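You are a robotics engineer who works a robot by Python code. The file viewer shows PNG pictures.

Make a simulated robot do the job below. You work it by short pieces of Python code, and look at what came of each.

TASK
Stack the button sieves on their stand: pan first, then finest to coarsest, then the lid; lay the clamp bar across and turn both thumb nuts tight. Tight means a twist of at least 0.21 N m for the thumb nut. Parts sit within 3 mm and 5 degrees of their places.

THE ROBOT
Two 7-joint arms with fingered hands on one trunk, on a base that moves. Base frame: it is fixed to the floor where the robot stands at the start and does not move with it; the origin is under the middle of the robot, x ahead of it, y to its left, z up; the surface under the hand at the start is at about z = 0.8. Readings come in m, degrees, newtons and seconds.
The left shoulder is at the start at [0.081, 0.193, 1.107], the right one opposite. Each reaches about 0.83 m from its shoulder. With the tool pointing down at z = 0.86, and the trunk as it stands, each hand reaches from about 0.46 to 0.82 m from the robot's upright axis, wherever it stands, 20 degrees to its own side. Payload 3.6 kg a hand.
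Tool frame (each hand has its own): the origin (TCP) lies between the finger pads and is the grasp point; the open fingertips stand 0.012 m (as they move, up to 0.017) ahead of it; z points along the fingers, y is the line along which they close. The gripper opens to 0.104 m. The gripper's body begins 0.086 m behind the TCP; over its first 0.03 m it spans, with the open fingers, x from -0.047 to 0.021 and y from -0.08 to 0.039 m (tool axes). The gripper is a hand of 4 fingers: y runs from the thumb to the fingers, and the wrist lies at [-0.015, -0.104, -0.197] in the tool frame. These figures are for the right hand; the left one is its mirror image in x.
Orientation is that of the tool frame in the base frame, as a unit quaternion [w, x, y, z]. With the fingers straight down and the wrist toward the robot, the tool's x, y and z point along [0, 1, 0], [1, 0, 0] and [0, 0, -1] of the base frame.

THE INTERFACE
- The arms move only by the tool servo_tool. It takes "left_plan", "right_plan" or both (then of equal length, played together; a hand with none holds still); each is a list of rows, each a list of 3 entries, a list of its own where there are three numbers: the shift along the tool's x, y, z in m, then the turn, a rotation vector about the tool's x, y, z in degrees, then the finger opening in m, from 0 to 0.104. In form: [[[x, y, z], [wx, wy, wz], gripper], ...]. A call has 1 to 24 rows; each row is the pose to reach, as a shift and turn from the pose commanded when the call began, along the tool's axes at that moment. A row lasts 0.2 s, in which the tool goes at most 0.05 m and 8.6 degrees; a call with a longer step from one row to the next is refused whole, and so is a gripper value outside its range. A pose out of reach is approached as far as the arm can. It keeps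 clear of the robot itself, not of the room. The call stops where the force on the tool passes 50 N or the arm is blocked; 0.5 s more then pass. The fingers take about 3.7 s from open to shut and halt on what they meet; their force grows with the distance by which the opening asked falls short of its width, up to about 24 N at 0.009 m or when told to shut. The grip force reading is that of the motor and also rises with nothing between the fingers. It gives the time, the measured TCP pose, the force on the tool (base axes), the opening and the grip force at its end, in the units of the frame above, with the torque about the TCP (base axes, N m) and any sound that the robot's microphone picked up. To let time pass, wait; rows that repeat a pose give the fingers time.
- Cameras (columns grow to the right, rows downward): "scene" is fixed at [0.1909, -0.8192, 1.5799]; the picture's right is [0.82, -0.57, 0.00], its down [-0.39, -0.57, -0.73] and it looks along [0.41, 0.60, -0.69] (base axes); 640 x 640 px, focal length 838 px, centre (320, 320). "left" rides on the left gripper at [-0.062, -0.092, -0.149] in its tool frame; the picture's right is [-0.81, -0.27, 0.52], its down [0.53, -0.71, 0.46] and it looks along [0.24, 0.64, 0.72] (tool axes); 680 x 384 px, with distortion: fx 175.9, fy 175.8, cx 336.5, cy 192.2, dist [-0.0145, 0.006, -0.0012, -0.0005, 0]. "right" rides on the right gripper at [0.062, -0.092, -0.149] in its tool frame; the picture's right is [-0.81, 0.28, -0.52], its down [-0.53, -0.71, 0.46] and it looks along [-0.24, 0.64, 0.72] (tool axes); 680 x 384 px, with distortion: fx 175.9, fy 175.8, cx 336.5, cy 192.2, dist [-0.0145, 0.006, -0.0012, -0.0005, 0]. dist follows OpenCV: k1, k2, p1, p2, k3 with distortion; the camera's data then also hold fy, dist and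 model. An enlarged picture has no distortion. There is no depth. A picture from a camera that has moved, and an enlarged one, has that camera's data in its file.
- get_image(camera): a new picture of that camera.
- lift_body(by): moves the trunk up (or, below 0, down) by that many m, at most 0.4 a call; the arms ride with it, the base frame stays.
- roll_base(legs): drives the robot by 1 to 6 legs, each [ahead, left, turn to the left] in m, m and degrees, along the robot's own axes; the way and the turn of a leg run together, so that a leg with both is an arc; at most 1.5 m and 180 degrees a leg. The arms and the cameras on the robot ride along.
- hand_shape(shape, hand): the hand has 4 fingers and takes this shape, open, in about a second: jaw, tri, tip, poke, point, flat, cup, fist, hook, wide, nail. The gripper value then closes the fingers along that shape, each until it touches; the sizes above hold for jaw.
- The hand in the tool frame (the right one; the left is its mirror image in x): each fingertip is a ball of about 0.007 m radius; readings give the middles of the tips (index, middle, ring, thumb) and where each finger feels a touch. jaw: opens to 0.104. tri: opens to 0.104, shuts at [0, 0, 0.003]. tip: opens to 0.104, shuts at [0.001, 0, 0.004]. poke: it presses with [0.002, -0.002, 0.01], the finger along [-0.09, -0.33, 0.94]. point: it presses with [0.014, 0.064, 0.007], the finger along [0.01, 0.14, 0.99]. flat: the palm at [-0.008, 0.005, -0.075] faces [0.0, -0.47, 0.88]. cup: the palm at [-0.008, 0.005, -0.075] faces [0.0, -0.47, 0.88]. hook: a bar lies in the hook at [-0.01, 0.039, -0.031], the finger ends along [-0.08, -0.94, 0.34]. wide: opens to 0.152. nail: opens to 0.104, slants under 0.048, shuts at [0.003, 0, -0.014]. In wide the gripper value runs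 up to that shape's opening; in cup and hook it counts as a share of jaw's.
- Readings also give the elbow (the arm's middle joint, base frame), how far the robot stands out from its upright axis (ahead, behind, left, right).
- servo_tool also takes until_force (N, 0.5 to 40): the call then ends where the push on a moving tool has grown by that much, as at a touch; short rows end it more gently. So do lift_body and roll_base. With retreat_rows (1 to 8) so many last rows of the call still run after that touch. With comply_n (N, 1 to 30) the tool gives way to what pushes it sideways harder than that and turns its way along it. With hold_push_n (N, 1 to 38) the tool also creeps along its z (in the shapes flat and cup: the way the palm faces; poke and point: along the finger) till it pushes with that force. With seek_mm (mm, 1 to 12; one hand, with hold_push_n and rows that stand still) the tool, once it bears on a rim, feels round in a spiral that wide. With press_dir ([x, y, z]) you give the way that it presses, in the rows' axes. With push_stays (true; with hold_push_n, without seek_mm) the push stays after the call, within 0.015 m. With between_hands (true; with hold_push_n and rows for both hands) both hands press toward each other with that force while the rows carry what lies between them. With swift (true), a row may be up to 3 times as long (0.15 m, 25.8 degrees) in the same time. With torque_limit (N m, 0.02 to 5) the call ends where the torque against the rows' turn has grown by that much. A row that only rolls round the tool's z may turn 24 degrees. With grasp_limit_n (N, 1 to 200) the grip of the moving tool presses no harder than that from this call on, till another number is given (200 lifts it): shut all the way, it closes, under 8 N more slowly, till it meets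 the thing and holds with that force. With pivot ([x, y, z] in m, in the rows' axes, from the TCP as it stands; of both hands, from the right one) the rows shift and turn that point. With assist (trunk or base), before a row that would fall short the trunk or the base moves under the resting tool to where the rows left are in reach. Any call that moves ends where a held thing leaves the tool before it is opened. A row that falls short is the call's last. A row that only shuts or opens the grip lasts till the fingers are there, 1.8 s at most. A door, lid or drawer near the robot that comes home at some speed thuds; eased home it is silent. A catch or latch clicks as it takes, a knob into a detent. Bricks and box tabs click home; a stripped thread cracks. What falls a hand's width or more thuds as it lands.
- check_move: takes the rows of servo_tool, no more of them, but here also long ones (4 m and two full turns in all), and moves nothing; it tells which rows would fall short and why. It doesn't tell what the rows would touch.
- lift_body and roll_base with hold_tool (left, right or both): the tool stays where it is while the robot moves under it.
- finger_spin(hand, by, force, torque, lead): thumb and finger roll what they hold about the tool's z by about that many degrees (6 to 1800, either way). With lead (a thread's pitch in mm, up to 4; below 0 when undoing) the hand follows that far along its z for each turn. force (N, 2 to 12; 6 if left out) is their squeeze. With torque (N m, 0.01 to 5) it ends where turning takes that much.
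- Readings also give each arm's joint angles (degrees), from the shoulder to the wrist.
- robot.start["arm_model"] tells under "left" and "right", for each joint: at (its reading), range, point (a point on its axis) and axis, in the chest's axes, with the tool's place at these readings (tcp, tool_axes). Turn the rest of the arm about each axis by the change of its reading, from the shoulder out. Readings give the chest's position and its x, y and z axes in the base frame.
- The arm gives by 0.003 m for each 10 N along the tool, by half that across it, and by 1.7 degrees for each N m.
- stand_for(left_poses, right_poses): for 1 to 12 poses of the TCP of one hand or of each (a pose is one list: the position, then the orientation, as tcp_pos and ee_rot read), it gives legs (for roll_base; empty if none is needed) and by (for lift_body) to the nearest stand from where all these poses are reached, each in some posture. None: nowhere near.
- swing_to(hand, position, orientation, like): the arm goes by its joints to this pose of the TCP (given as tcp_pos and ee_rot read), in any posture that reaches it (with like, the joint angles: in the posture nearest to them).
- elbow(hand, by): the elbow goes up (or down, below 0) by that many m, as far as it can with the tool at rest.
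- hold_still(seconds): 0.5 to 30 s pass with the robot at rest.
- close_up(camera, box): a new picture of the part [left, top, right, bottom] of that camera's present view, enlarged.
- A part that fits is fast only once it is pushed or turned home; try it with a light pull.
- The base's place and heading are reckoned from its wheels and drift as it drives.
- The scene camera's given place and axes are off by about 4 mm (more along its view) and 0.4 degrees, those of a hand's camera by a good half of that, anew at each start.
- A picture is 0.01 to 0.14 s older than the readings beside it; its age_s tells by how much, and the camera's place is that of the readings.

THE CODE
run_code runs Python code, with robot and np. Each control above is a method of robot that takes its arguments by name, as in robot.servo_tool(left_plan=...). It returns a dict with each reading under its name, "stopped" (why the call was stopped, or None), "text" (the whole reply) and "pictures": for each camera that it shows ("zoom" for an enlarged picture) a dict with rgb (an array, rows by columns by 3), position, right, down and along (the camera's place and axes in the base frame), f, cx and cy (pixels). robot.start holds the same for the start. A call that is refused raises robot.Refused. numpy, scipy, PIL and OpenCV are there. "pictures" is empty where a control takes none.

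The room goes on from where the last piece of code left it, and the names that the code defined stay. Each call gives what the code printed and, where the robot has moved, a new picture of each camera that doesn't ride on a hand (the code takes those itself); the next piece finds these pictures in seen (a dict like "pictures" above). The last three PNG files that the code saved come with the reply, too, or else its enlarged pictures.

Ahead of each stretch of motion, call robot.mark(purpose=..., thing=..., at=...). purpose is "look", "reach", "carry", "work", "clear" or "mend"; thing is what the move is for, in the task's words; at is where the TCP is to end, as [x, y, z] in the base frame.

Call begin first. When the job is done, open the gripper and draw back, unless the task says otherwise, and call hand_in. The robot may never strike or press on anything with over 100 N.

Request:
begin()

```text
The code runs in /workdir/runs/start0.
t: 0.0
left_tcp_pos: [0.4838, -0.0245, 1.1551]
left_ee_rot: [0.0, 0.707, 0.707, -0.001]
left_contact_force: [-0.1, -0.2, 0.3]
left_torque: [0.04, -0.01, 0.0]
left_finger_gap: 0.1038
left_grip_force: 0.2
left_shape: jaw
left_fingertips: [[-0.0063, 0.0584, 0.0033], [0.0106, 0.0587, 0.0039], [0.0273, 0.0593, 0.0001], [-0.0002, -0.0592, 0.0017]]
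left_joint angles: [138.2, 13.5, -61.1, 98.5, 71.3, -115.2, 75.6]
left_elbow: [0.3753, 0.2414, 1.2065]
right_tcp_pos: [0.3241, -0.3793, 1.1383]
right_ee_rot: [0.0, 0.707, 0.707, -0.001]
right_contact_force: [-1.2, 0.1, -0.2]
right_torque: [0.0, 0.01, 0.03]
right_finger_gap: 0.1035
right_grip_force: 0.1
right_shape: jaw
right_fingertips: [[0.0055, 0.0578, 0.0028], [-0.0115, 0.0592, 0.0043], [-0.0286, 0.0588, 0.0005], [0.0002, -0.0582, 0.0016]]
right_joint angles: [26.5, 84.6, 66.0, 123.4, 99.7, -111.4, 30.8]
right_elbow: [0.0895, -0.5044, 1.1018]
trunk travel left (down, up): [-0.338, 0.198]
robot x, y, heading: [-0.0017, -0.0026, 0.2]
stands out: [0.56, 0.276, 0.307, 0.571]
chest position: [0.0637, -0.0002, 1.1167]
chest axes: [[0.8455, 0.0, -0.5339], [0.0, 1.0, 0.0], [0.5339, 0.0, 0.8455]]
at 0 s; pictures: scene
```

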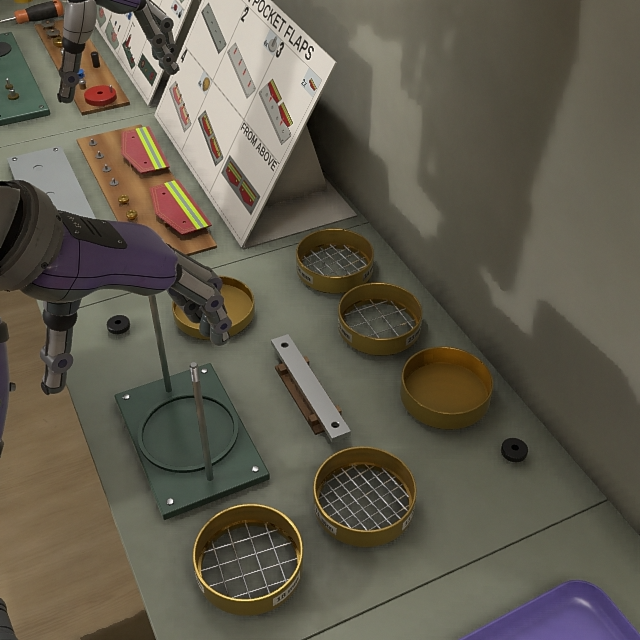

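```python
from PIL import Image
import json
print(robot.start.keys())
print(robot.start['text'])
print(json.dumps(robot.start['arm_model'], default=str)[:4000])
p=robot.start['pictures']['scene']
print({k:v for k,v in p.items() if k!='rgb'})
def save(p,name,scale=1):
    im=Image.fromarray(np.asarray(p['rgb']).astype(np.uint8))
    if scale!=1: im=im.resize((int(im.width*scale),int(im.height*scale)),Image.LANCZOS)
    im.save(name)
save(p,'scene0.png',2)
R0=robot.get_image('right'); L0=robot.get_image('left')
print(R0['pictures'].keys())
print({k:v for k,v in R0['pictures']['right'].items() if k!='rgb'})
save(R0['pictures']['right'],'r0.png',2); save(L0['pictures']['left'],'l0.png',2)
```

```text
dict_keys(['stopped', 'text', 't', 'left_tcp_pos', 'left_ee_rot', 'left_contact_force', 'left_torque', 'left_finger_gap', 'left_grip_force', 'left_shape', 'left_fingertips', 'left_joint angles', 'left_elbow', 'right_tcp_pos', 'right_ee_rot', 'right_contact_force', 'right_torque', 'right_finger_gap', 'right_grip_force', 'right_shape', 'right_fingertips', 'right_joint angles', 'right_elbow', 'trunk travel left (down, up)', 'robot x, y, heading', 'stands out', 'chest position', 'chest axes', 'pictures', 'arm_model'])
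t: 0.0
left_tcp_pos: [0.4838, -0.0245, 1.1551]
left_ee_rot: [0.0, 0.707, 0.707, -0.001]
left_contact_force: [-0.1, -0.2, 0.3]
left_torque: [0.04, -0.01, 0.0]
left_finger_gap: 0.1038
left_grip_force: 0.2
left_shape: jaw
left_fingertips: [[-0.0063, 0.0584, 0.0033], [0.0106, 0.0587, 0.0039], [0.0273, 0.0593, 0.0001], [-0.0002, -0.0592, 0.0017]]
left_joint angles: [138.2, 13.5, -61.1, 98.5, 71.3, -115.2, 75.6]
left_elbow: [0.3753, 0.2414, 1.2065]
right_tcp_pos: [0.3241, -0.3793, 1.1383]
right_ee_rot: [0.0, 0.707, 0.707, -0.001]
right_contact_force: [-1.2, 0.1, -0.2]
right_torque: [0.0, 0.01, 0.03]
right_finger_gap: 0.1035
right_grip_force: 0.1
right_shape: jaw
right_fingertips: [[0.0055, 0.0578, 0.0028], [-0.0115, 0.0592, 0.0043], [-0.0286, 0.0588, 0.0005], [0.0002, -0.0582, 0.0016]]
right_joint angles: [26.5, 84.6, 66.0, 123.4, 99.7, -111.4, 30.8]
right_elbow: [0.0895, -0.5044, 1.1018]
trunk travel left (down, up): [-0.338, 0.198]
robot x, y, heading: [-0.0017, -0.0026, 0.2]
stands out: [0.56, 0.276, 0.307, 0.571]
chest position: [0.0637, -0.0002, 1.1167]
chest axes: [[0.8455, 0.0, -0.5339], [0.0, 1.0, 0.0], [0.5339, 0.0, 0.8455]]
{"left": {"at": [138.17, 13.48, -61.12, 98.55, 71.32, -115.17, 75.62], "range": [[-66.0, 170.0], [-23.0, 147.0], [-147.0, 147.0], [2.0, 144.0], [-164.0, 164.0], [-115.0, 115.0], [-172.0, 172.0]], "point": [[0.02, 0.1246, 0.0], [0.02, 0.1926, 0.0], [0.0807, 0.2144, 0.0678], [0.2158, 0.2405, 0.2399], [0.2043, 0.1627, 0.2961], [0.1421, -0.009, 0.3669], [0.1935, -0.0089, 0.3474]], "axis": [[0.0, -1.0, 0.0], [-0.7451, 0.0, 0.667], [-0.6486, -0.2331, -0.7246], [0.7275, -0.4696, -0.5002], [0.3176, 0.8767, -0.3612], [-0.343, -0.2489, -0.9057], [-0.9351, -0.0003, 0.3543]], "slides": [false, false, false, false, false, false, false], "tcp": [0.3357, -0.0239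, 0.2558], "tool_axes": [[-0.0005, 1.0, -0.0004], [0.8457, 0.0007, 0.5336], [0.5336, -0.0001, -0.8457]]}, "right": {"at": [26.46, 84.56, 66.03, 123.44, 99.74, -111.39, 30.76], "range": [[-66.0, 170.0], [-23.0, 147.0], [-147.0, 147.0], [2.0, 144.0], [-164.0, 164.0], [-115.0, 115.0], [-172.0, 172.0]], "point": [[0.02, -0.1246, 0.0], [0.02, -0.1926, 0.0], [0.024, -0.2858, -0.008], [0.032, -0.5057, 0.0025], [0.027, -0.4875, 0.0973], [0.0157, -0.3942, 0.2691], [0.0671, -0.3942, 0.2497]], "axis": [[0.0, -1.0, 0.0], [-0.8953, 0.0, -0.4455], [0.0423, -0.9955, -0.0849], [-0.9982, -0.0385, -0.045], [-0.0579, 0.4762, 0.8774], [0.1812, -0.8593, 0.4783], [0.9353, 0.0001, -0.354]], "slides": [false, false, false, false, false, false, false], "tcp": [0.2093, -0.3792, 0.1581], "tool_axes": [[-0.0002, 1.0, -0.0001], [0.8455, 0.0002, 0.5339], [0.5339, 0.0, -0.8455]]}}
{'position': array([ 0.1909, -0.8192,  1.5799]), 'right': array([ 0.8235, -0.5674,  0.    ]), 'down': array([-0.3895, -0.5652, -0.7272]), 'along': array([ 0.4126,  0.5988, -0.6864]), 'f': 838.0, 'cx': 320.0, 'cy': 320.0, 'age_s': 0.041}
Traceback (most recent call last):
  File "code1", line 14, in <module>
    R0=robot.get_image('right'); L0=robot.get_image('left')
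TypeError: Robot.__getattr__.<locals>.call() takes 0 positional arguments but 1 was given
at 0 s; pictures: scene0.png
```

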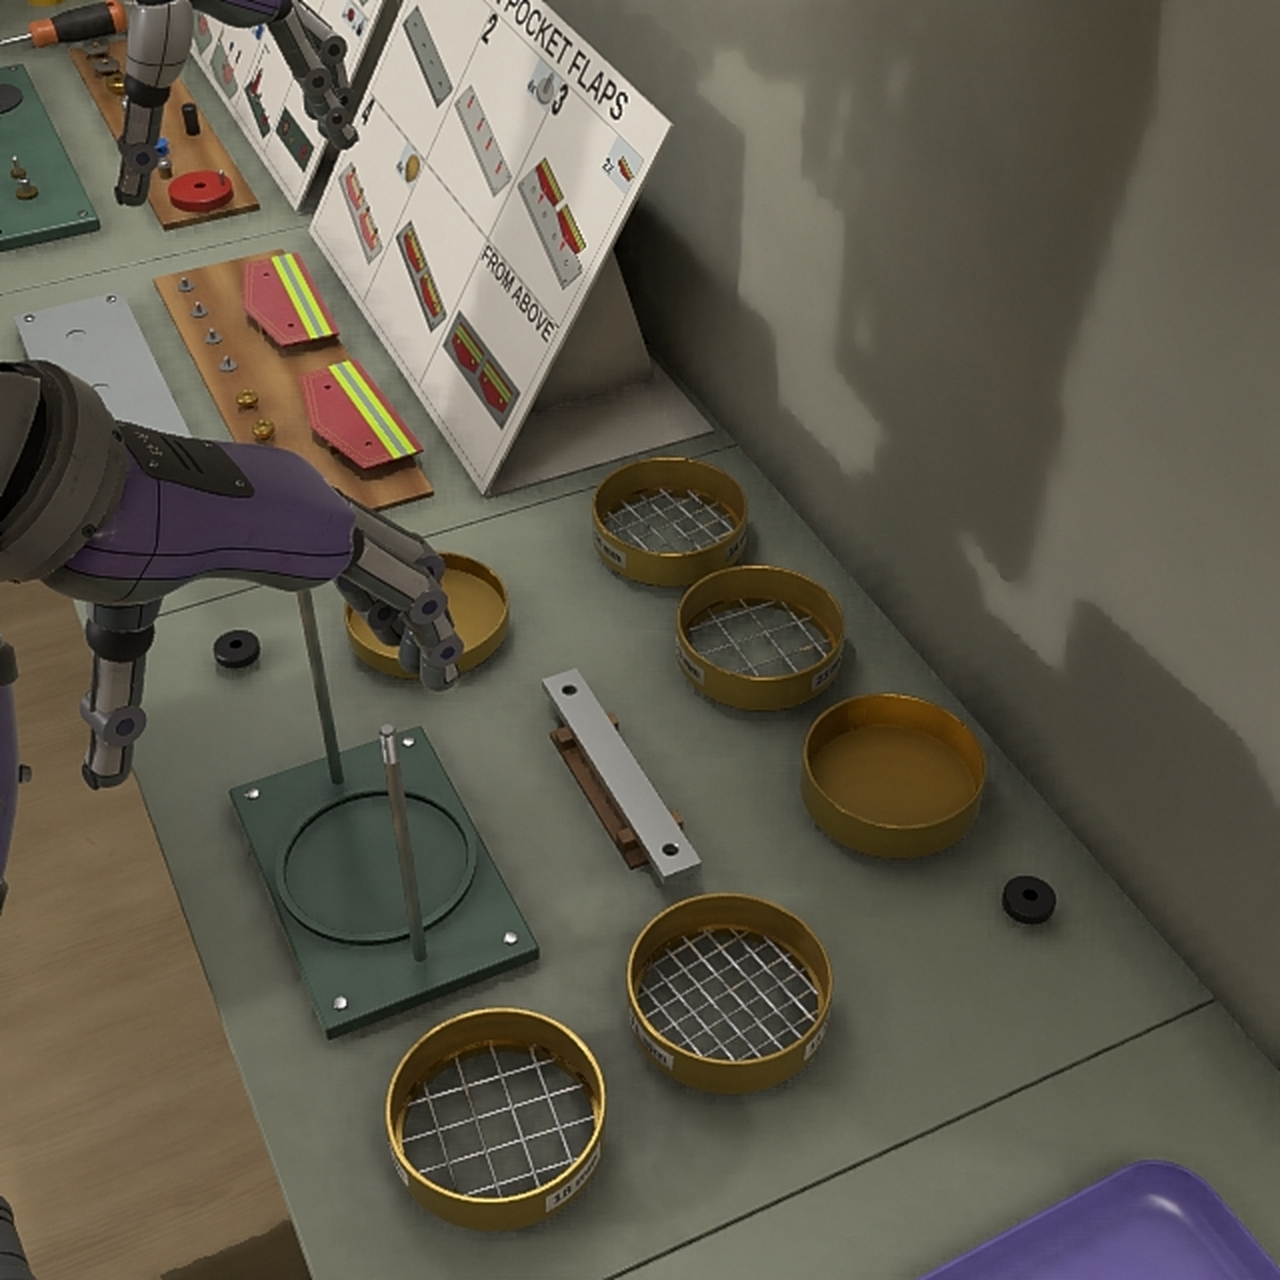

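```python
R0=robot.get_image(camera='right'); L0=robot.get_image(camera='left')
print(R0['pictures'].keys())
print({k:v for k,v in R0['pictures']['right'].items() if k!='rgb'})
save(R0['pictures']['right'],'r0.png',2); save(L0['pictures']['left'],'l0.png',2)
```

```text
dict_keys(['right'])
{'position': array([ 0.2345, -0.3169,  1.2872]), 'right': array([ 0.2737, -0.8103,  0.5183]), 'down': array([-0.7143, -0.5321, -0.4546]), 'along': array([ 0.6441, -0.2458, -0.7244]), 'f': 175.9, 'cx': 336.5, 'cy': 192.2, 'fy': 175.8, 'dist': array([-0.0145,  0.006 , -0.0012, -0.0005,  0.    ]), 'model': 'radial', 'age_s': 0.026}
at 0 s; pictures: r0.png, l0.png
```

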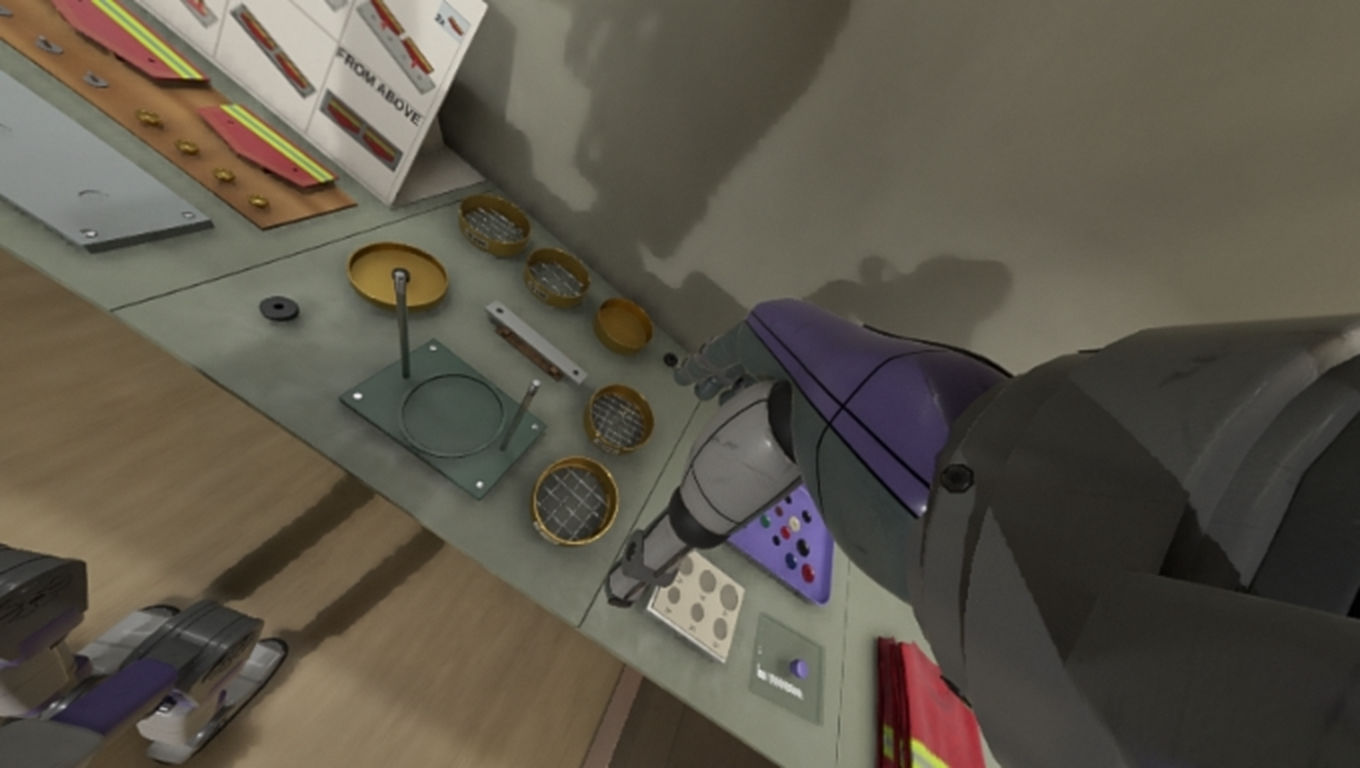

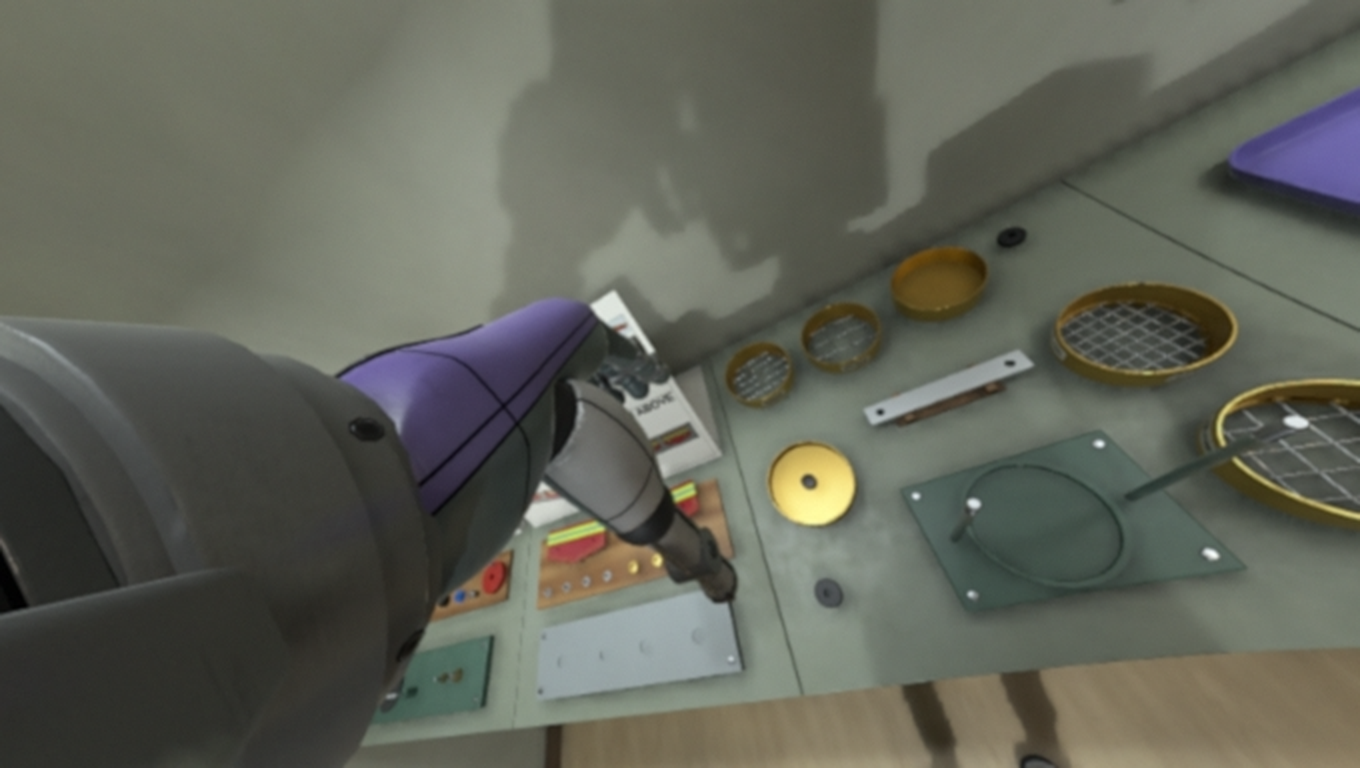

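```python
Z={}
def zoom(cam,box,name,sv=True):
    r=robot.close_up(camera=cam,box=box); p=r['pictures']['zoom']; Z[name]=p
    if sv: save(p,name+'.png')
    return p
p=zoom('scene',[285,215,435,365],'zA'); print(p['rgb'].shape,{k:v for k,v in p.items() if k!='rgb'})
zoom('scene',[185,495,315,625],'zB')
zoom('scene',[300,430,430,560],'zC')
```

```text
(640, 640, 3) {'position': array([ 0.1909, -0.8192,  1.5799]), 'right': array([ 0.8235, -0.5674,  0.    ]), 'down': array([-0.3895, -0.5652, -0.7272]), 'along': array([ 0.4126,  0.5988, -0.6864]), 'f': 3575.6, 'cx': 149.3, 'cy': 448.0, 'age_s': 0.041}
at 0 s; pictures: zA.png, zB.png, zC.png
```

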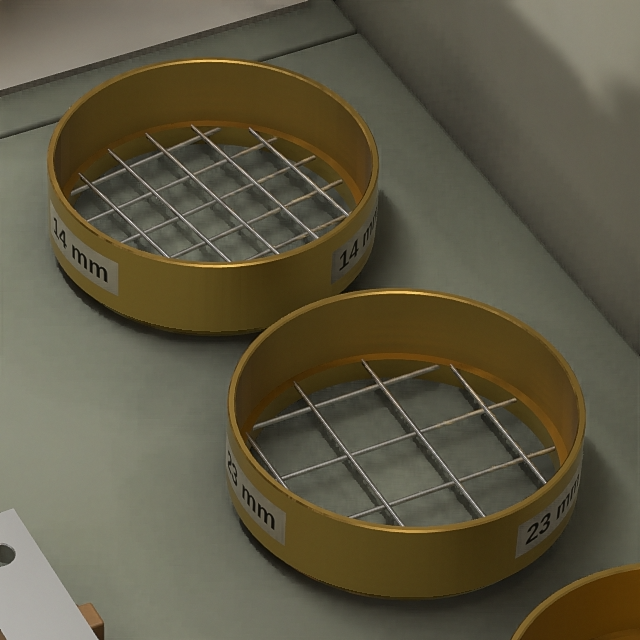

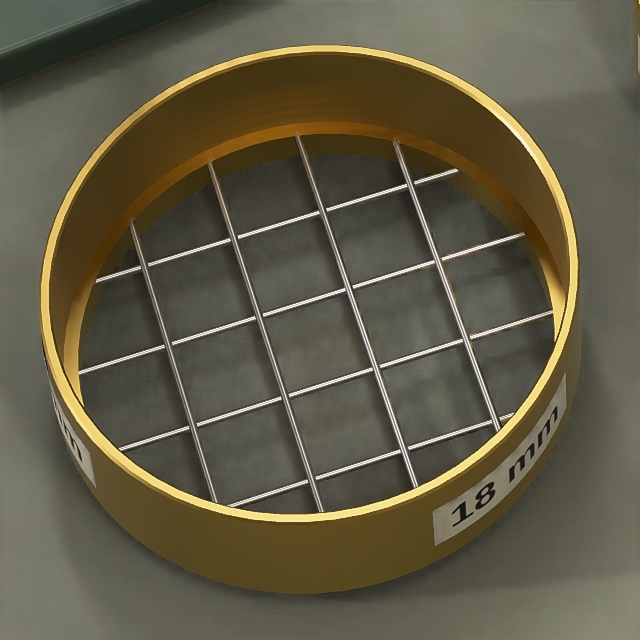

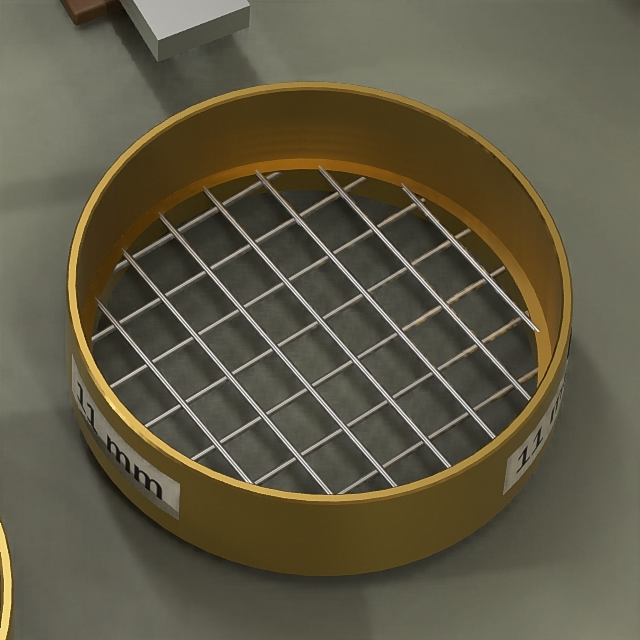

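```python
zoom('scene',[105,345,285,525],'zStand')
zoom('scene',[250,325,375,450],'zBar')
zoom('scene',[395,335,535,475],'zPan')
```

```text
at 0 s; pictures: zStand.png, zBar.png, zPan.png
```

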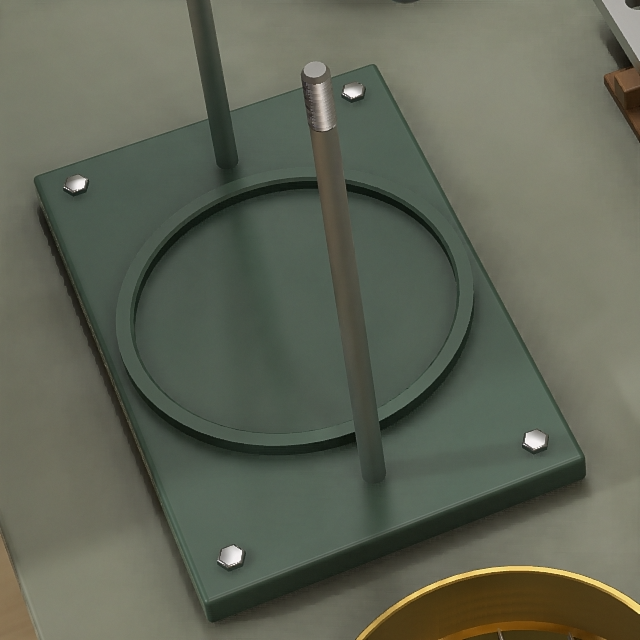

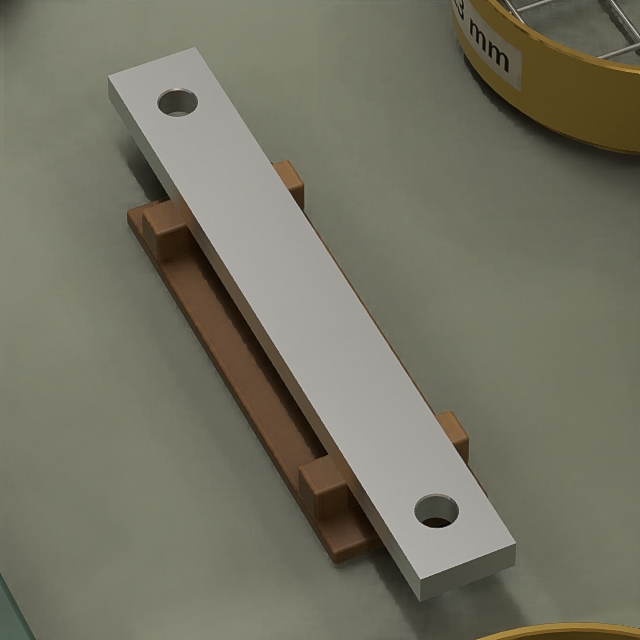

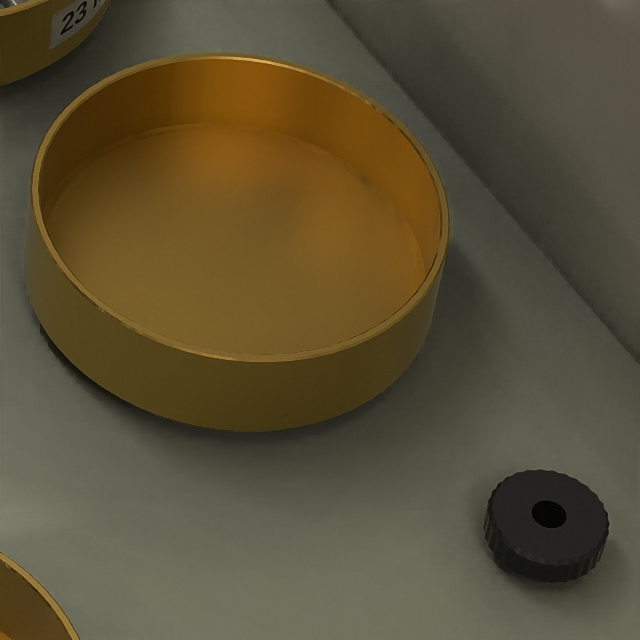

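```python
zoom('scene',[100,230,265,395],'zLid')
zoom('left',[370,205,440,275],'lLid')
zoom('right',[120,100,240,220],'rLid')
```

```text
at 0 s; pictures: zLid.png, lLid.png, rLid.png
```

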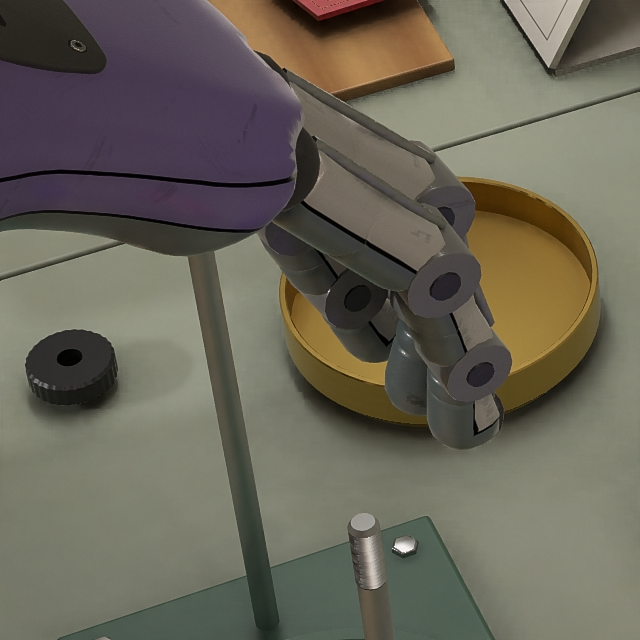

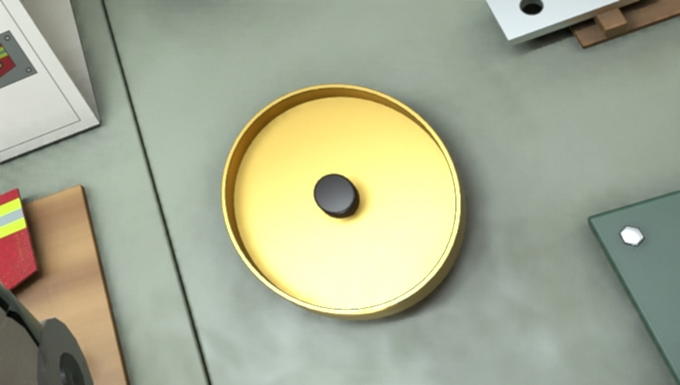

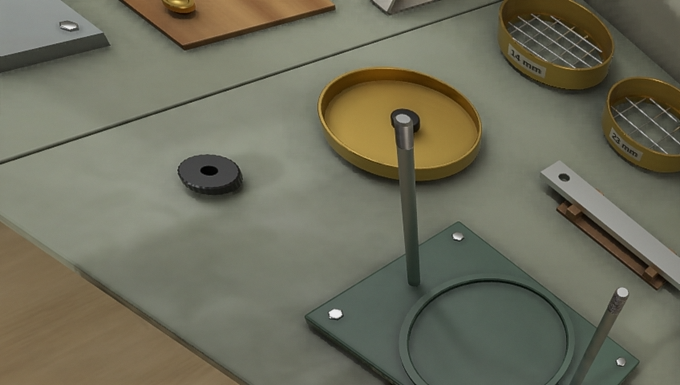

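```python
zoom('left',[440,195,660,320],'lStand')
zoom('right',[155,125,335,255],'rStand')
zoom('left',[420,160,530,222],'lBar')
for n in ['lStand','rStand','lBar','lLid','rLid']:
    print(n,Z[n]['rgb'].shape,{k:v for k,v in Z[n].items() if k!='rgb'})
```

```text
lStand (385, 680, 3) {'position': array([ 0.3928, -0.0859,  1.3039]), 'right': array([-0.2727, -0.812 , -0.5159]), 'down': array([-0.7149,  0.53  , -0.4562]), 'along': array([ 0.6438,  0.2444, -0.725 ]), 'f': 534.8, 'cx': -303.1, 'cy': -8.8, 'age_s': 0.022}
rStand (385, 680, 3) {'position': array([ 0.2345, -0.3169,  1.2872]), 'right': array([ 0.2737, -0.8103,  0.5183]), 'down': array([-0.7143, -0.5321, -0.4546]), 'along': array([ 0.6441, -0.2458, -0.7244]), 'f': 516.4, 'cx': 610.7, 'cy': 197.9, 'age_s': 0.026}
lBar (385, 680, 3) {'position': array([ 0.3928, -0.0859,  1.3039]), 'right': array([-0.2727, -0.812 , -0.5159]), 'down': array([-0.7149,  0.53  , -0.4562]), 'along': array([ 0.6438,  0.2444, -0.725 ]), 'f': 1069.4, 'cx': -509.7, 'cy': 198.0, 'age_s': 0.022}
lLid (385, 680, 3) {'position': array([ 0.3928, -0.0859,  1.3039]), 'right': array([-0.2727, -0.812 , -0.5159]), 'down': array([-0.7149,  0.53  , -0.4562]), 'along': array([ 0.6438,  0.2444, -0.725 ]), 'f': 956.3, 'cx': -35.0, 'cy': -70.0, 'age_s': 0.022}
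rLid (385, 680, 3) {'position': array([ 0.2345, -0.3169,  1.2872]), 'right': array([ 0.2737, -0.8103,  0.5183]), 'down': array([-0.7143, -0.5321, -0.4546]), 'along': array([ 0.6441, -0.2458, -0.7244]), 'f': 559.4, 'cx': 840.4, 'cy': 294.7, 'age_s': 0.026}
at 0 s; pictures: lStand.png, rStand.png, lBar.png
```

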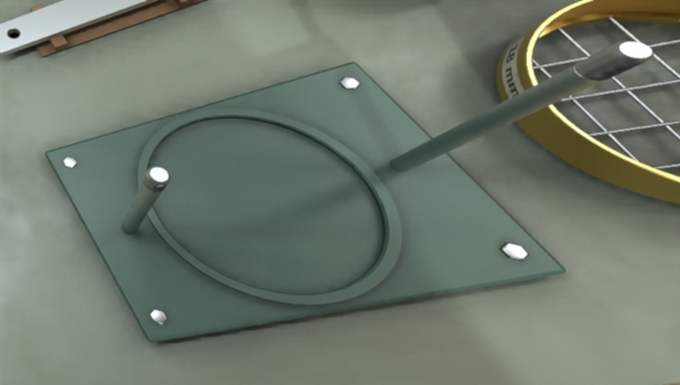

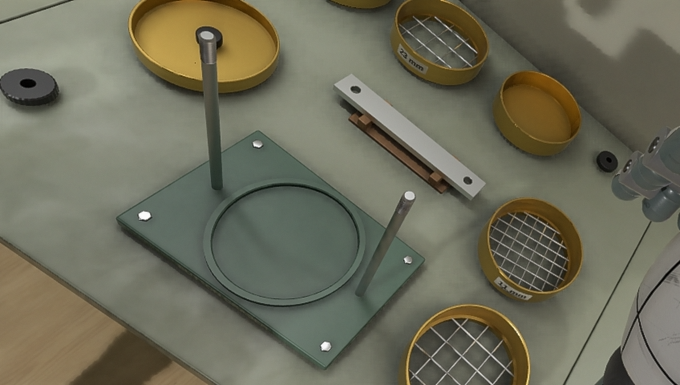

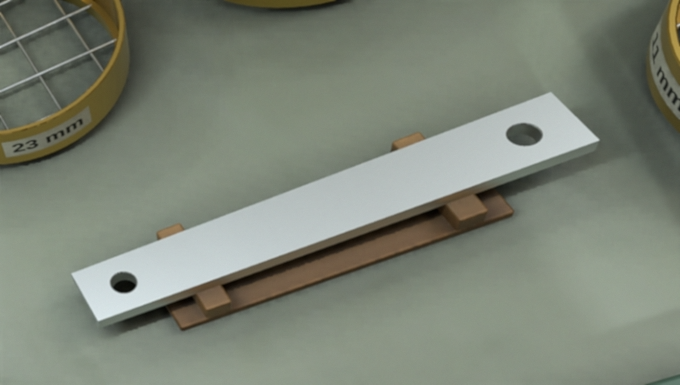

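```python
import cv2
from scipy.optimize import least_squares
from scipy.spatial.transform import Rotation as Rot
def camR(p):
    M=np.array([p['right'],p['down'],p['along']],float).T
    U,S,Vt=np.linalg.svd(M); return U@Vt
def ray(p,uv):
    d=np.array([(uv[0]-p['cx'])/p['f'],(uv[1]-p['cy'])/p.get('fy',p['f']),1.0])
    d=camR(p)@d; return np.array(p['position'],float),d/np.linalg.norm(d)
def proj(p,X):
    X=np.atleast_2d(X); c=(X-np.array(p['position']))@camR(p)
    return np.stack([p['cx']+p['f']*c[:,0]/c[:,2],p['cy']+p.get('fy',p['f'])*c[:,1]/c[:,2]],1)
def onz(p,uv,z):
    o,d=ray(p,uv); return o+d*(z-o[2])/d[2]
def tri(obs):
    A=np.zeros((3,3));b=np.zeros(3)
    rs=[ray(Z[n] if isinstance(n,str) else n,uv) for n,uv in obs]
    for o,d in rs:
        P=np.eye(3)-np.outer(d,d);A+=P;b+=P@o
    X=np.linalg.solve(A,b)
    return X,[round(1000*np.linalg.norm(np.cross(X-o,d)),1) for o,d in rs]
np.set_printoptions(precision=4,suppress=True,linewidth=150)
PTS={
'bolt_nl':[('zStand',(76,184)),('lStand',(157.5,316)),('rStand',(145,215.5))],
'bolt_fl':[('zStand',(354,91)),('lStand',(69.5,162)),('rStand',(258,144))],
'bolt_fr':[('zStand',(535.5,440)),('lStand',(350,83)),('rStand',(408,259.5))],
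'bolt_nr':[('zStand',(231,555.5)),('lStand',(515,250.5)),('rStand',(325.5,346))],
'rodR_top':[('zStand',(315.5,69.5)),('lStand',(634,49)),('rStand',(410,196))],
'rodL_top':[('lStand',(158.5,174.5)),('rStand',(206.5,35.5))],
'holeL':[('zBar',(177.5,102)),('lBar',(123,282.5)),('rStand',(355.5,89.5))],
'holeR':[('zBar',(436.5,510.5)),('lBar',(524,134)),('rStand',(467.5,180.5))],
'nutL':[('zLid',(69.5,357)),('rLid',(208.5,171))],
'nutR':[('zPan',(548.5,514)),('rStand',(608,160))],
'knob':[('lLid',(334.5,194)),('rLid',(405,120))],
}
for k,o in PTS.items(): print(k,*tri(o))
```

```text
bolt_nl [ 0.382  -0.1314  0.8133] [np.float64(2.3), np.float64(2.2), np.float64(2.3)]
bolt_fl [ 0.4807 -0.1472  0.8135] [np.float64(2.2), np.float64(2.1), np.float64(2.9)]
bolt_fr [ 0.4548 -0.311   0.8127] [np.float64(1.6), np.float64(2.4), np.float64(2.6)]
bolt_nr [ 0.3561 -0.2954  0.8131] [np.float64(1.6), np.float64(2.7), np.float64(2.2)]
rodR_top [ 0.4074 -0.2929  0.9944] [np.float64(1.6), np.float64(1.8), np.float64(2.0)]
rodL_top [ 0.431  -0.1505  0.9913] [np.float64(0.3), np.float64(0.3)]
holeL [ 0.5826 -0.1742  0.8231] [np.float64(2.2), np.float64(2.3), np.float64(3.4)]
holeR [ 0.5603 -0.3165  0.8223] [np.float64(1.8), np.float64(2.6), np.float64(3.2)]
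nutL [ 0.4229 -0.0173  0.8276] [np.float64(1.0), np.float64(1.0)]
nutR [ 0.7118 -0.4547  0.8141] [np.float64(2.4), np.float64(2.4)]
knob [ 0.5534 -0.0492  0.8077] [np.float64(0.7), np.float64(0.7)]
at 0 s; pictures: none, as the robot has not moved
```

```python
from scipy.ndimage import map_coordinates, gaussian_filter
def fitcirc(P):
    P=np.array(P)[:,:2]; A=np.c_[2*P,np.ones(len(P))]; s=np.linalg.lstsq(A,(P**2).sum(1),rcond=None)[0]
    return s[:2],np.sqrt(s[2]+s[0]**2+s[1]**2)
rims={'s18':('zB',[(41,300),(316,45),(579,262),(312,522)]),
's11':('zC',[(67,280),(312,82),(573,290),(326,503)]),
's14':('zA',[(48,158),(212,58),(380,165),(215,268)]),
's23':('zA',[(228,405),(395,289),(586,415),(420,533)]),
'pan':('zPan',[(31,190),(222,55),(450,215),(255,362)]),
'lid':('lLid',[(222,195),(335,85),(463,205),(350,315)])}
for k,(n,pts) in rims.items():
    for z in (0.82,0.83,0.84):
        print(k,z,fitcirc([onz(Z[n],q,z) for q in pts]))
print('ring out',fitcirc([onz(Z['zStand'],q,0.815) for q in [(116,315),(297,168),(474,295),(295,448)]]))
print('ring in',fitcirc([onz(Z['zStand'],q,0.815) for q in [(131,315),(297,178),(459,295),(295,433)]]))
def boxfor(cam_p,X,half):
    # box in the raw picture around 3D point(s)
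    X=np.array(X,float); pts=np.array([X+np.array([a,b,c])*half for a in(-1,1) for b in(-1,1) for c in(-1,1)])
    uv=proj(cam_p,pts); H,W=cam_p['rgb'].shape[:2]
    return [float(max(0,uv[:,0].min())),float(max(0,uv[:,1].min())),float(min(W,uv[:,0].max())),float(min(H,uv[:,1].max()))]
zoom('scene',[480,415,550,485],'zNutR'); zoom('scene',[85,290,155,360],'zNutL'); zoom('right',[115,140,165,168],'rNutL')
```

```text
s18 0.82 (array([ 0.3924, -0.3972]), np.float64(0.055817536170674746))
s18 0.83 (array([ 0.3897, -0.4028]), np.float64(0.05508299825554423))
s18 0.84 (array([ 0.3871, -0.4083]), np.float64(0.05434846034041707))
s11 0.82 (array([ 0.5371, -0.4031]), np.float64(0.055950856658479486))
s11 0.83 (array([ 0.5325, -0.4086]), np.float64(0.055214564295554915))
s11 0.84 (array([ 0.528 , -0.4141]), np.float64(0.05447827193263686))
s14 0.82 (array([ 0.7464, -0.0515]), np.float64(0.05637389139045585))
s14 0.83 (array([ 0.7391, -0.0616]), np.float64(0.05563203204856202))
s14 0.84 (array([ 0.7318, -0.0717]), np.float64(0.05489017270667225))
s23 0.82 (array([ 0.7249, -0.1865]), np.float64(0.05617025842136245))
s23 0.83 (array([ 0.7178, -0.1948]), np.float64(0.05543107881324184))
s23 0.84 (array([ 0.7108, -0.2031]), np.float64(0.05469189920510756))
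pan 0.82 (array([ 0.7164, -0.3326]), np.float64(0.05593224247294175))
pan 0.83 (array([ 0.7095, -0.339 ]), np.float64(0.05519619506574679))
pan 0.84 (array([ 0.7026, -0.3454]), np.float64(0.05446014765854823))
lid 0.82 (array([ 0.55  , -0.0506]), np.float64(0.05502692395574738))
lid 0.83 (array([ 0.5468, -0.0514]), np.float64(0.05388976908995549))
lid 0.84 (array([ 0.5435, -0.0521]), np.float64(0.052752614224167195))
ring out (array([ 0.4179, -0.2185]), np.float64(0.058719798456227774))
ring in (array([ 0.4182, -0.218 ]), np.float64(0.05367187651968258))
at 0 s; pictures: zNutR.png, zNutL.png, rNutL.png
```

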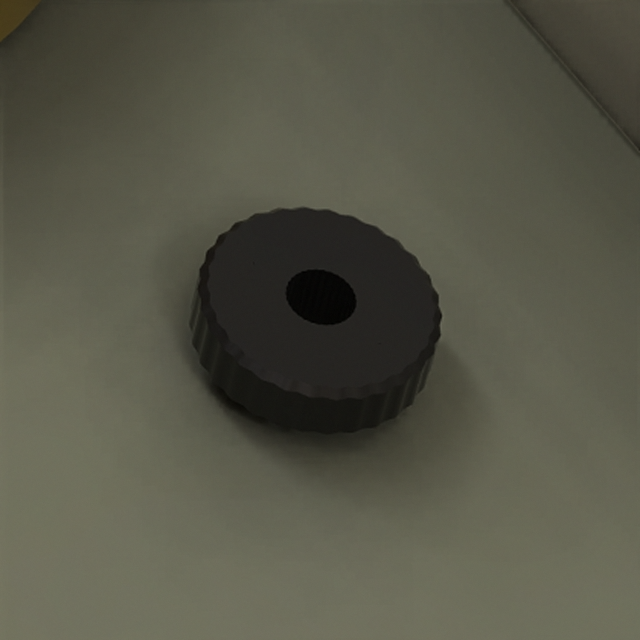

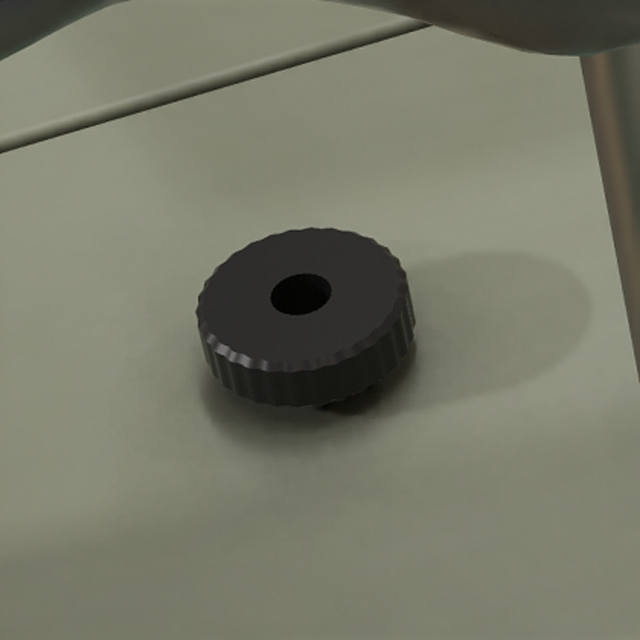

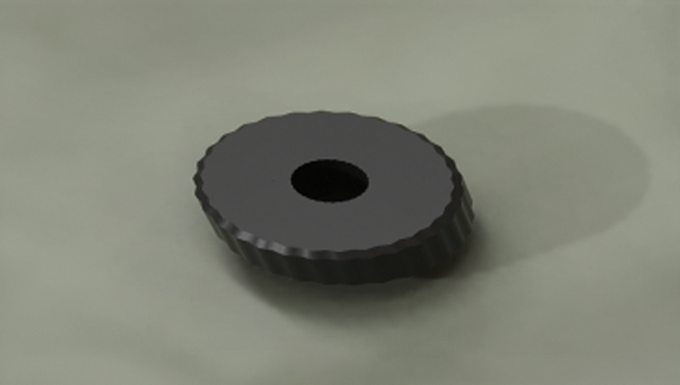

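```python
S=dict(robot.start)
def upd(r):
    for k,v in r.items():
        if k not in('pictures',): S[k]=v
    return r
def q2R(q): return Rot.from_quat([q[1],q[2],q[3],q[0]]).as_matrix()
def R2q(R):
    q=Rot.from_matrix(R).as_quat(); return [float(q[3]),float(q[0]),float(q[1]),float(q[2])]
RD=np.array([[0,1,0],[1,0,0],[0,0,-1.]]).T
def Ry(yaw,pitch=0): # yaw about base z; pitch about tool x
    return Rot.from_euler('z',yaw,degrees=True).as_matrix()@RD@Rot.from_euler('x',pitch,degrees=True).as_matrix()
def pose(h): return np.array(S[h+'_tcp_pos'],float),q2R(S[h+'_ee_rot'])
def row(p0,R0,p,R,g):
    return [[float(v) for v in R0.T@(np.array(p)-p0)],[float(v) for v in Rot.from_matrix(R0.T@R).as_rotvec(degrees=True)],float(g)]
def chk(h,poses,g=0.1):
    p0,R0=pose(h)
    r=robot.check_move(**{h+'_plan':[row(p0,R0,p,R,g) for p,R in poses]})
    return r
r=chk('right',[([0.42,-0.22,1.06],Ry(-9)),([0.42,-0.22,0.835],Ry(-9))]); print({k:v for k,v in r.items()})
T={'pan':(0.706,-0.343),'s11':(0.53,-0.412),'s14':(0.735,-0.068),'s18':(0.388,-0.407),'s23':(0.714,-0.2),'lid':(0.55,-0.05),'bar':(0.571,-0.245),'nutL':(0.425,-0.01),'nutR':(0.71,-0.455)}
for k,xy in T.items():
    for yaw in (-30,-9,15):
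        r=chk('right',[([*xy,1.05],Ry(yaw)),([*xy,0.82],Ry(yaw))]); print(k,yaw,r['text'][:300])
```

```text
{'stopped': None, 'text': 'right hand would fall short: row 2 (row 2: joint 4 at its end (1 is at the shoulder); short by 0.113 m and 0.0 degrees; another posture of the arm reaches the last pose; with assist the robot looks for a place from which the rows are in reach)\nright fingertips at the last pose, as now bent (base frame): [[0.48, -0.223, 0.833], [0.478, -0.24, 0.832], [0.475, -0.256, 0.836], [0.363, -0.21, 0.834]]', 'right hand would fall short': 'row 2 (row 2: joint 4 at its end (1 is at the shoulder); short by 0.113 m and 0.0 degrees; another posture of the arm reaches the last pose; with assist the robot looks for a place from which the rows are in reach)', 'right fingertips at the last pose, as now bent (base frame)': [[0.48, -0.223, 0.833], [0.478, -0.24, 0.832], [0.475, -0.256, 0.836], [0.363, -0.21, 0.834]], 'pictures': {}}
pan -30 every row is in reach
right fingertips at the last pose, as now bent (base frame): [[0.761, -0.366, 0.819], [0.753, -0.381, 0.818], [0.745, -0.396, 0.821], [0.656, -0.313, 0.819]]
pan -9 every row is in reach
right fingertips at the last pose, as now bent (base frame): [[0.766, -0.346, 0.819], [0.764, -0.362, 0.818], [0.761, -0.379, 0.822], [0.649, -0.333, 0.819]]
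pan 15 every row is in reach
right fingertips at the last pose, as now bent (base frame): [[0.762, -0.322, 0.819], [0.767, -0.338, 0.818], [0.772, -0.354, 0.822], [0.651, -0.358, 0.819]]
s11 -30 every row is in reach
right fingertips at the last pose, as now bent (base frame): [[0.585, -0.435, 0.818], [0.577, -0.45, 0.817], [0.569, -0.465, 0.821], [0.481, -0.382, 0.819]]
s11 -9 every row is in reach
right fingertips at the last pose, as now bent (base frame): [[0.59, -0.414, 0.818], [0.588, -0.431, 0.817], [0.586, -0.448, 0.821], [0.473, -0.402, 0.819]]
s11 15 every row is in reach
right fingertips at the last pose, as now bent (base frame): [[0.586, -0.39, 0.818], [0.591, -0.407, 0.817], [0.596, -0.423, 0.821], [0.475, -0.427, 0.819]]
s14 -30 right hand would fall short: row 1, 2 (row 1: joint 2 at its end (1 is at the shoulder); short by 0.142 m and 8.0 degrees; another posture of the arm reaches the last pose; with assist the robot looks for a place from which the rows are in reach)
right fingertips at the last pose, as now bent (base 
s14 -9 right hand would fall short: row 1, 2 (row 1: joint 2 at its end (1 is at the shoulder); short by 0.118 m and 2.0 degrees; another posture of the arm reaches the last pose; with assist the robot looks for a place from which the rows are in reach)
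right fingertips at the last pose, as now bent (base 
s14 15 right hand would fall short: row 1, 2 (row 1: joint 2 at its end (1 is at the shoulder); short by 0.096 m and 3.0 degrees; another posture of the arm reaches the last pose; with assist the robot looks for a place from which the rows are in reach)
right fingertips at the last pose, as now bent (base 
s18 -30 every row is in reach
right fingertips at the last pose, as now bent (base frame): [[0.443, -0.43, 0.818], [0.435, -0.445, 0.817], [0.427, -0.46, 0.821], [0.339, -0.377, 0.819]]
s18 -9 every row is in reach
right fingertips at the last pose, as now bent (base frame): [[0.448, -0.409, 0.818], [0.446, -0.426, 0.817], [0.444, -0.443, 0.821], [0.331, -0.397, 0.819]]
s18 15 every row is in reach
right fingertips at the last pose, as now bent (base frame): [[0.444, -0.386, 0.818], [0.449, -0.402, 0.817], [0.454, -0.418, 0.821], [0.333, -0.422, 0.819]]
s23 -30 right hand would fall short: row 1, 2 (row 1: joint 2 at its end (1 is at the shoulder); short by 0.042 m and 3.0 degrees; another posture of the arm reaches the last pose; with assist the robot looks for a place from which the rows are in reach)
right fingertips at the last pose, as now bent (base 
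s23 -9 right hand would fall short: row 1, 2 (row 1: joint 2 at its end (1 is at the shoulder); short by 0.018 m and 0.0 degrees; another posture of the arm reaches the last pose; with assist the robot looks for a place from which the rows are in reach)
right fingertips at the last pose, as now bent (base 
s23 15 right hand would fall short: row 1 (row 1: joint 2 at its end (1 is at the shoulder); short by 0.008 m and 0.0 degrees; another posture of the arm reaches the last pose; with assist the robot looks for a place from which the rows are in reach)
right fingertips at the last pose, as now bent (base fra
lid -30 right hand would fall short: row 1, 2 (row 1: the arm would meet the other arm; short by 0.115 m and 9.0 degrees; another posture of the arm reaches the last pose; with assist the robot looks for a place from which the rows are in reach)
right fingertips at the last pose, as now bent (base frame): [
lid -9 right hand would fall short: row 1, 2 (row 1: the arm would meet the other arm; short by 0.043 m and 1.0 degrees; another posture of the arm reaches the last pose; with assist the robot looks for a place from which the rows are in reach)
right fingertips at the last pose, as now bent (base frame): [
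lid 15 every row is in reach
right fingertips at the last pose, as now bent (base frame): [[0.606, -0.029, 0.819], [0.611, -0.045, 0.818], [0.616, -0.061, 0.822], [0.494, -0.065, 0.82]]
bar -30 every row is in reach
right fingertips at the last pose, as now bent (base frame): [[0.626, -0.268, 0.818], [0.618, -0.283, 0.817], [0.61, -0.298, 0.821], [0.521, -0.215, 0.819]]
bar -9 every row is in reach
right fingertips at the last pose, as now bent (base frame): [[0.631, -0.248, 0.818], [0.629, -0.264, 0.817], [0.626, -0.281, 0.821], [0.514, -0.235, 0.819]]
bar 15 every row is in reach
right fingertips at the last pose, as now bent (base frame): [[0.627, -0.224, 0.819], [0.632, -0.24, 0.818], [0.637, -0.256, 0.821], [0.515, -0.26, 0.819]]
nutL -30 right hand would fall short: row 1, 2 (row 1: joint 2 at its end (1 is at the shoulder); short by 0.073 m and 6.0 degrees; another posture of the arm reaches the last pose; with assist the robot looks for a place from which the rows are in reach)
right fingertips at the last pose, as now bent (base 
nutL -9 right hand would fall short: row 1, 2 (row 1: joint 2 at its end (1 is at the shoulder); short by 0.043 m and 1.0 degrees; another posture of the arm reaches the last pose; with assist the robot looks for a place from which the rows are in reach)
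right fingertips at the last pose, as now bent (base 
nutL 15 every row is in reach
right fingertips at the last pose, as now bent (base frame): [[0.481, 0.011, 0.819], [0.486, -0.005, 0.818], [0.491, -0.021, 0.822], [0.369, -0.025, 0.82]]
nutR -30 every row is in reach
right fingertips at the last pose, as now bent (base frame): [[0.765, -0.478, 0.818], [0.757, -0.493, 0.817], [0.749, -0.508, 0.821], [0.66, -0.425, 0.819]]
nutR -9 every row is in reach
right fingertips at the last pose, as now bent (base frame): [[0.77, -0.458, 0.818], [0.768, -0.474, 0.817], [0.765, -0.491, 0.821], [0.653, -0.445, 0.819]]
nutR 15 right hand would fall short: row 1, 2 (row 1: joint 2 at its end (1 is at the shoulder); short by 0.029 m and 1.0 degrees; the last pose is in reach with the trunk moved by -0.1 m; with assist the robot looks for a place from which the rows are in reach)
right fingertips at the last pose, as now ben
at 0 s; pictures: scene
```

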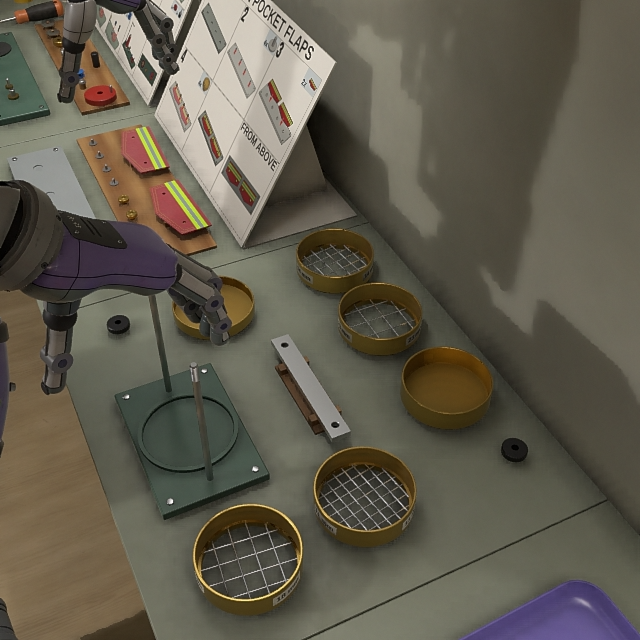

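```python
sc0=robot.start['pictures']['scene']
for n,uv in [('zPan',(330,0)),('zPan',(638,360)),('zA',(335,0)),('zA',(638,350)),('zA',(358,33))]:
    print('wall',onz(Z[n],uv,0.80))
for uv in [(1215,1000),(735,447),(715,432),(490,494),(135,770),(310,1270),(655,383)]:
    print(uv,onz(sc0,np.array(uv)/2,0.80))
AM=robot.start['arm_model']
def fk(h,q,chest=None):
    m=AM[h]; R=np.eye(3); t=np.zeros(3); pts=[];axs=[]
    for i in range(7):
        a=np.array(m['axis'][i]);a=a/np.linalg.norm(a); pt=np.array(m['point'][i])
        pts.append(R@pt+t);axs.append(R@a)
        Ri=Rot.from_rotvec(a*np.radians(q[i]-m['at'][i])).as_matrix()
        t=t+R@(pt-Ri@pt); R=R@Ri
    p=R@np.array(m['tcp'])+t; Rt=R@np.array(m['tool_axes']).T
    cp,cR=chest if chest else (np.array(S['chest position']),np.array(S['chest axes']).T)
    return cR@p+cp,cR@Rt,np.array(pts)@cR.T+cp,np.array(axs)@cR.T
for h in('left','right'):
    o=fk(h,S[h+'_joint angles']); print(o[0],'\n',o[1],'\n',o[2])
P=lambda x,y,z,yaw:[x,y,z]+R2q(Ry(yaw))
r=robot.stand_for(right_poses=[P(.42,-.22,.835,-9),P(.42,-.22,1.05,-9),P(.706,-.343,.82,-9),P(.735,-.068,.82,0),P(.71,-.455,.81,-20),P(.388,-.407,.82,-9),P(.425,-.01,.81,15)]); print(r['text'])
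for yaw in (-40,-25,-9,5,15,25):
  for z in (0.83,0.87,0.9):
    r=chk('right',[([.6,-.3,1.05],Ry(yaw)),([.42,-.22,1.05],Ry(yaw)),([.42,-.22,z],Ry(yaw))]); print(yaw,z,r['text'].split('\n')[0][:200])
```

```text
wall [ 0.8045 -0.2739  0.8   ]
wall [ 0.7799 -0.4227  0.8   ]
wall [0.8514 0.0195 0.8   ]
wall [ 0.8179 -0.1911  0.8   ]
wall [ 0.8462 -0.0014  0.8   ]
(1215, 1000) [ 0.7568 -0.5575  0.8   ]
(735, 447) [ 0.8433 -0.0017  0.8   ]
(715, 432) [0.8421 0.0227 0.8   ]
(490, 494) [0.6576 0.0555 0.8   ]
(135, 770) [ 0.3319 -0.057   0.8   ]
(310, 1270) [ 0.2755 -0.4145  0.8   ]
(655, 383) [0.8416 0.1038 0.8   ]
[ 0.4843 -0.0238  1.1541] 
 [[-0.0018  0.9999  0.    ]
 [ 1.      0.0018 -0.0002]
 [-0.0002  0.     -0.9999]] 
 [[ 0.0806  0.1244  1.106 ]
 [ 0.0806  0.1924  1.106 ]
 [ 0.1681  0.2142  1.131 ]
 [ 0.3742  0.2404  1.2045]
 [ 0.3945  0.1627  1.2582]
 [ 0.3799 -0.009   1.3514]
 [ 0.4129 -0.0088  1.3075]]
[ 0.3252 -0.3796  1.1389] 
 [[ 0.0012  0.9999  0.0003]
 [ 1.     -0.0012 -0.    ]
 [-0.      0.0003 -0.9999]] 
 [[ 0.0806 -0.1248  1.106 ]
 [ 0.0806 -0.1928  1.106 ]
 [ 0.0797 -0.286   1.0972]
 [ 0.0921 -0.5059  1.1019]
 [ 0.1385 -0.4877  1.1848]
 [ 0.2207 -0.3944  1.3361]
 [ 0.2538 -0.3945  1.2922]]
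legs: [[0.375, 0.225, 0.0]]
by: 0.1
-40 0.83 every row is in reach
-40 0.87 every row is in reach
-40 0.9 every row is in reach
-25 0.83 every row is in reach
-25 0.87 every row is in reach
-25 0.9 every row is in reach
-9 0.83 right hand would fall short: row 3 (row 3: joint 4 at its end (1 is at the shoulder); short by 0.11 m and 0.0 degrees; another posture of the arm reaches the last pose; with assist the robot looks for
-9 0.87 right hand would fall short: row 3 (row 3: joint 4 at its end (1 is at the shoulder); short by 0.078 m and 0.0 degrees; the last pose is in reach with the trunk moved by 0.05 m; with assist the robot 
-9 0.9 right hand would fall short: row 3 (row 3: joint 4 at its end (1 is at the shoulder); short by 0.038 m and 0.0 degrees; the last pose is in reach with the trunk moved by 0.05 m; with assist the robot 
5 0.83 every row is in reach
5 0.87 every row is in reach
5 0.9 every row is in reach
15 0.83 every row is in reach
15 0.87 every row is in reach
15 0.9 every row is in reach
25 0.83 every row is in reach
25 0.87 every row is in reach
25 0.9 every row is in reach
at 0 s; pictures: scene
```

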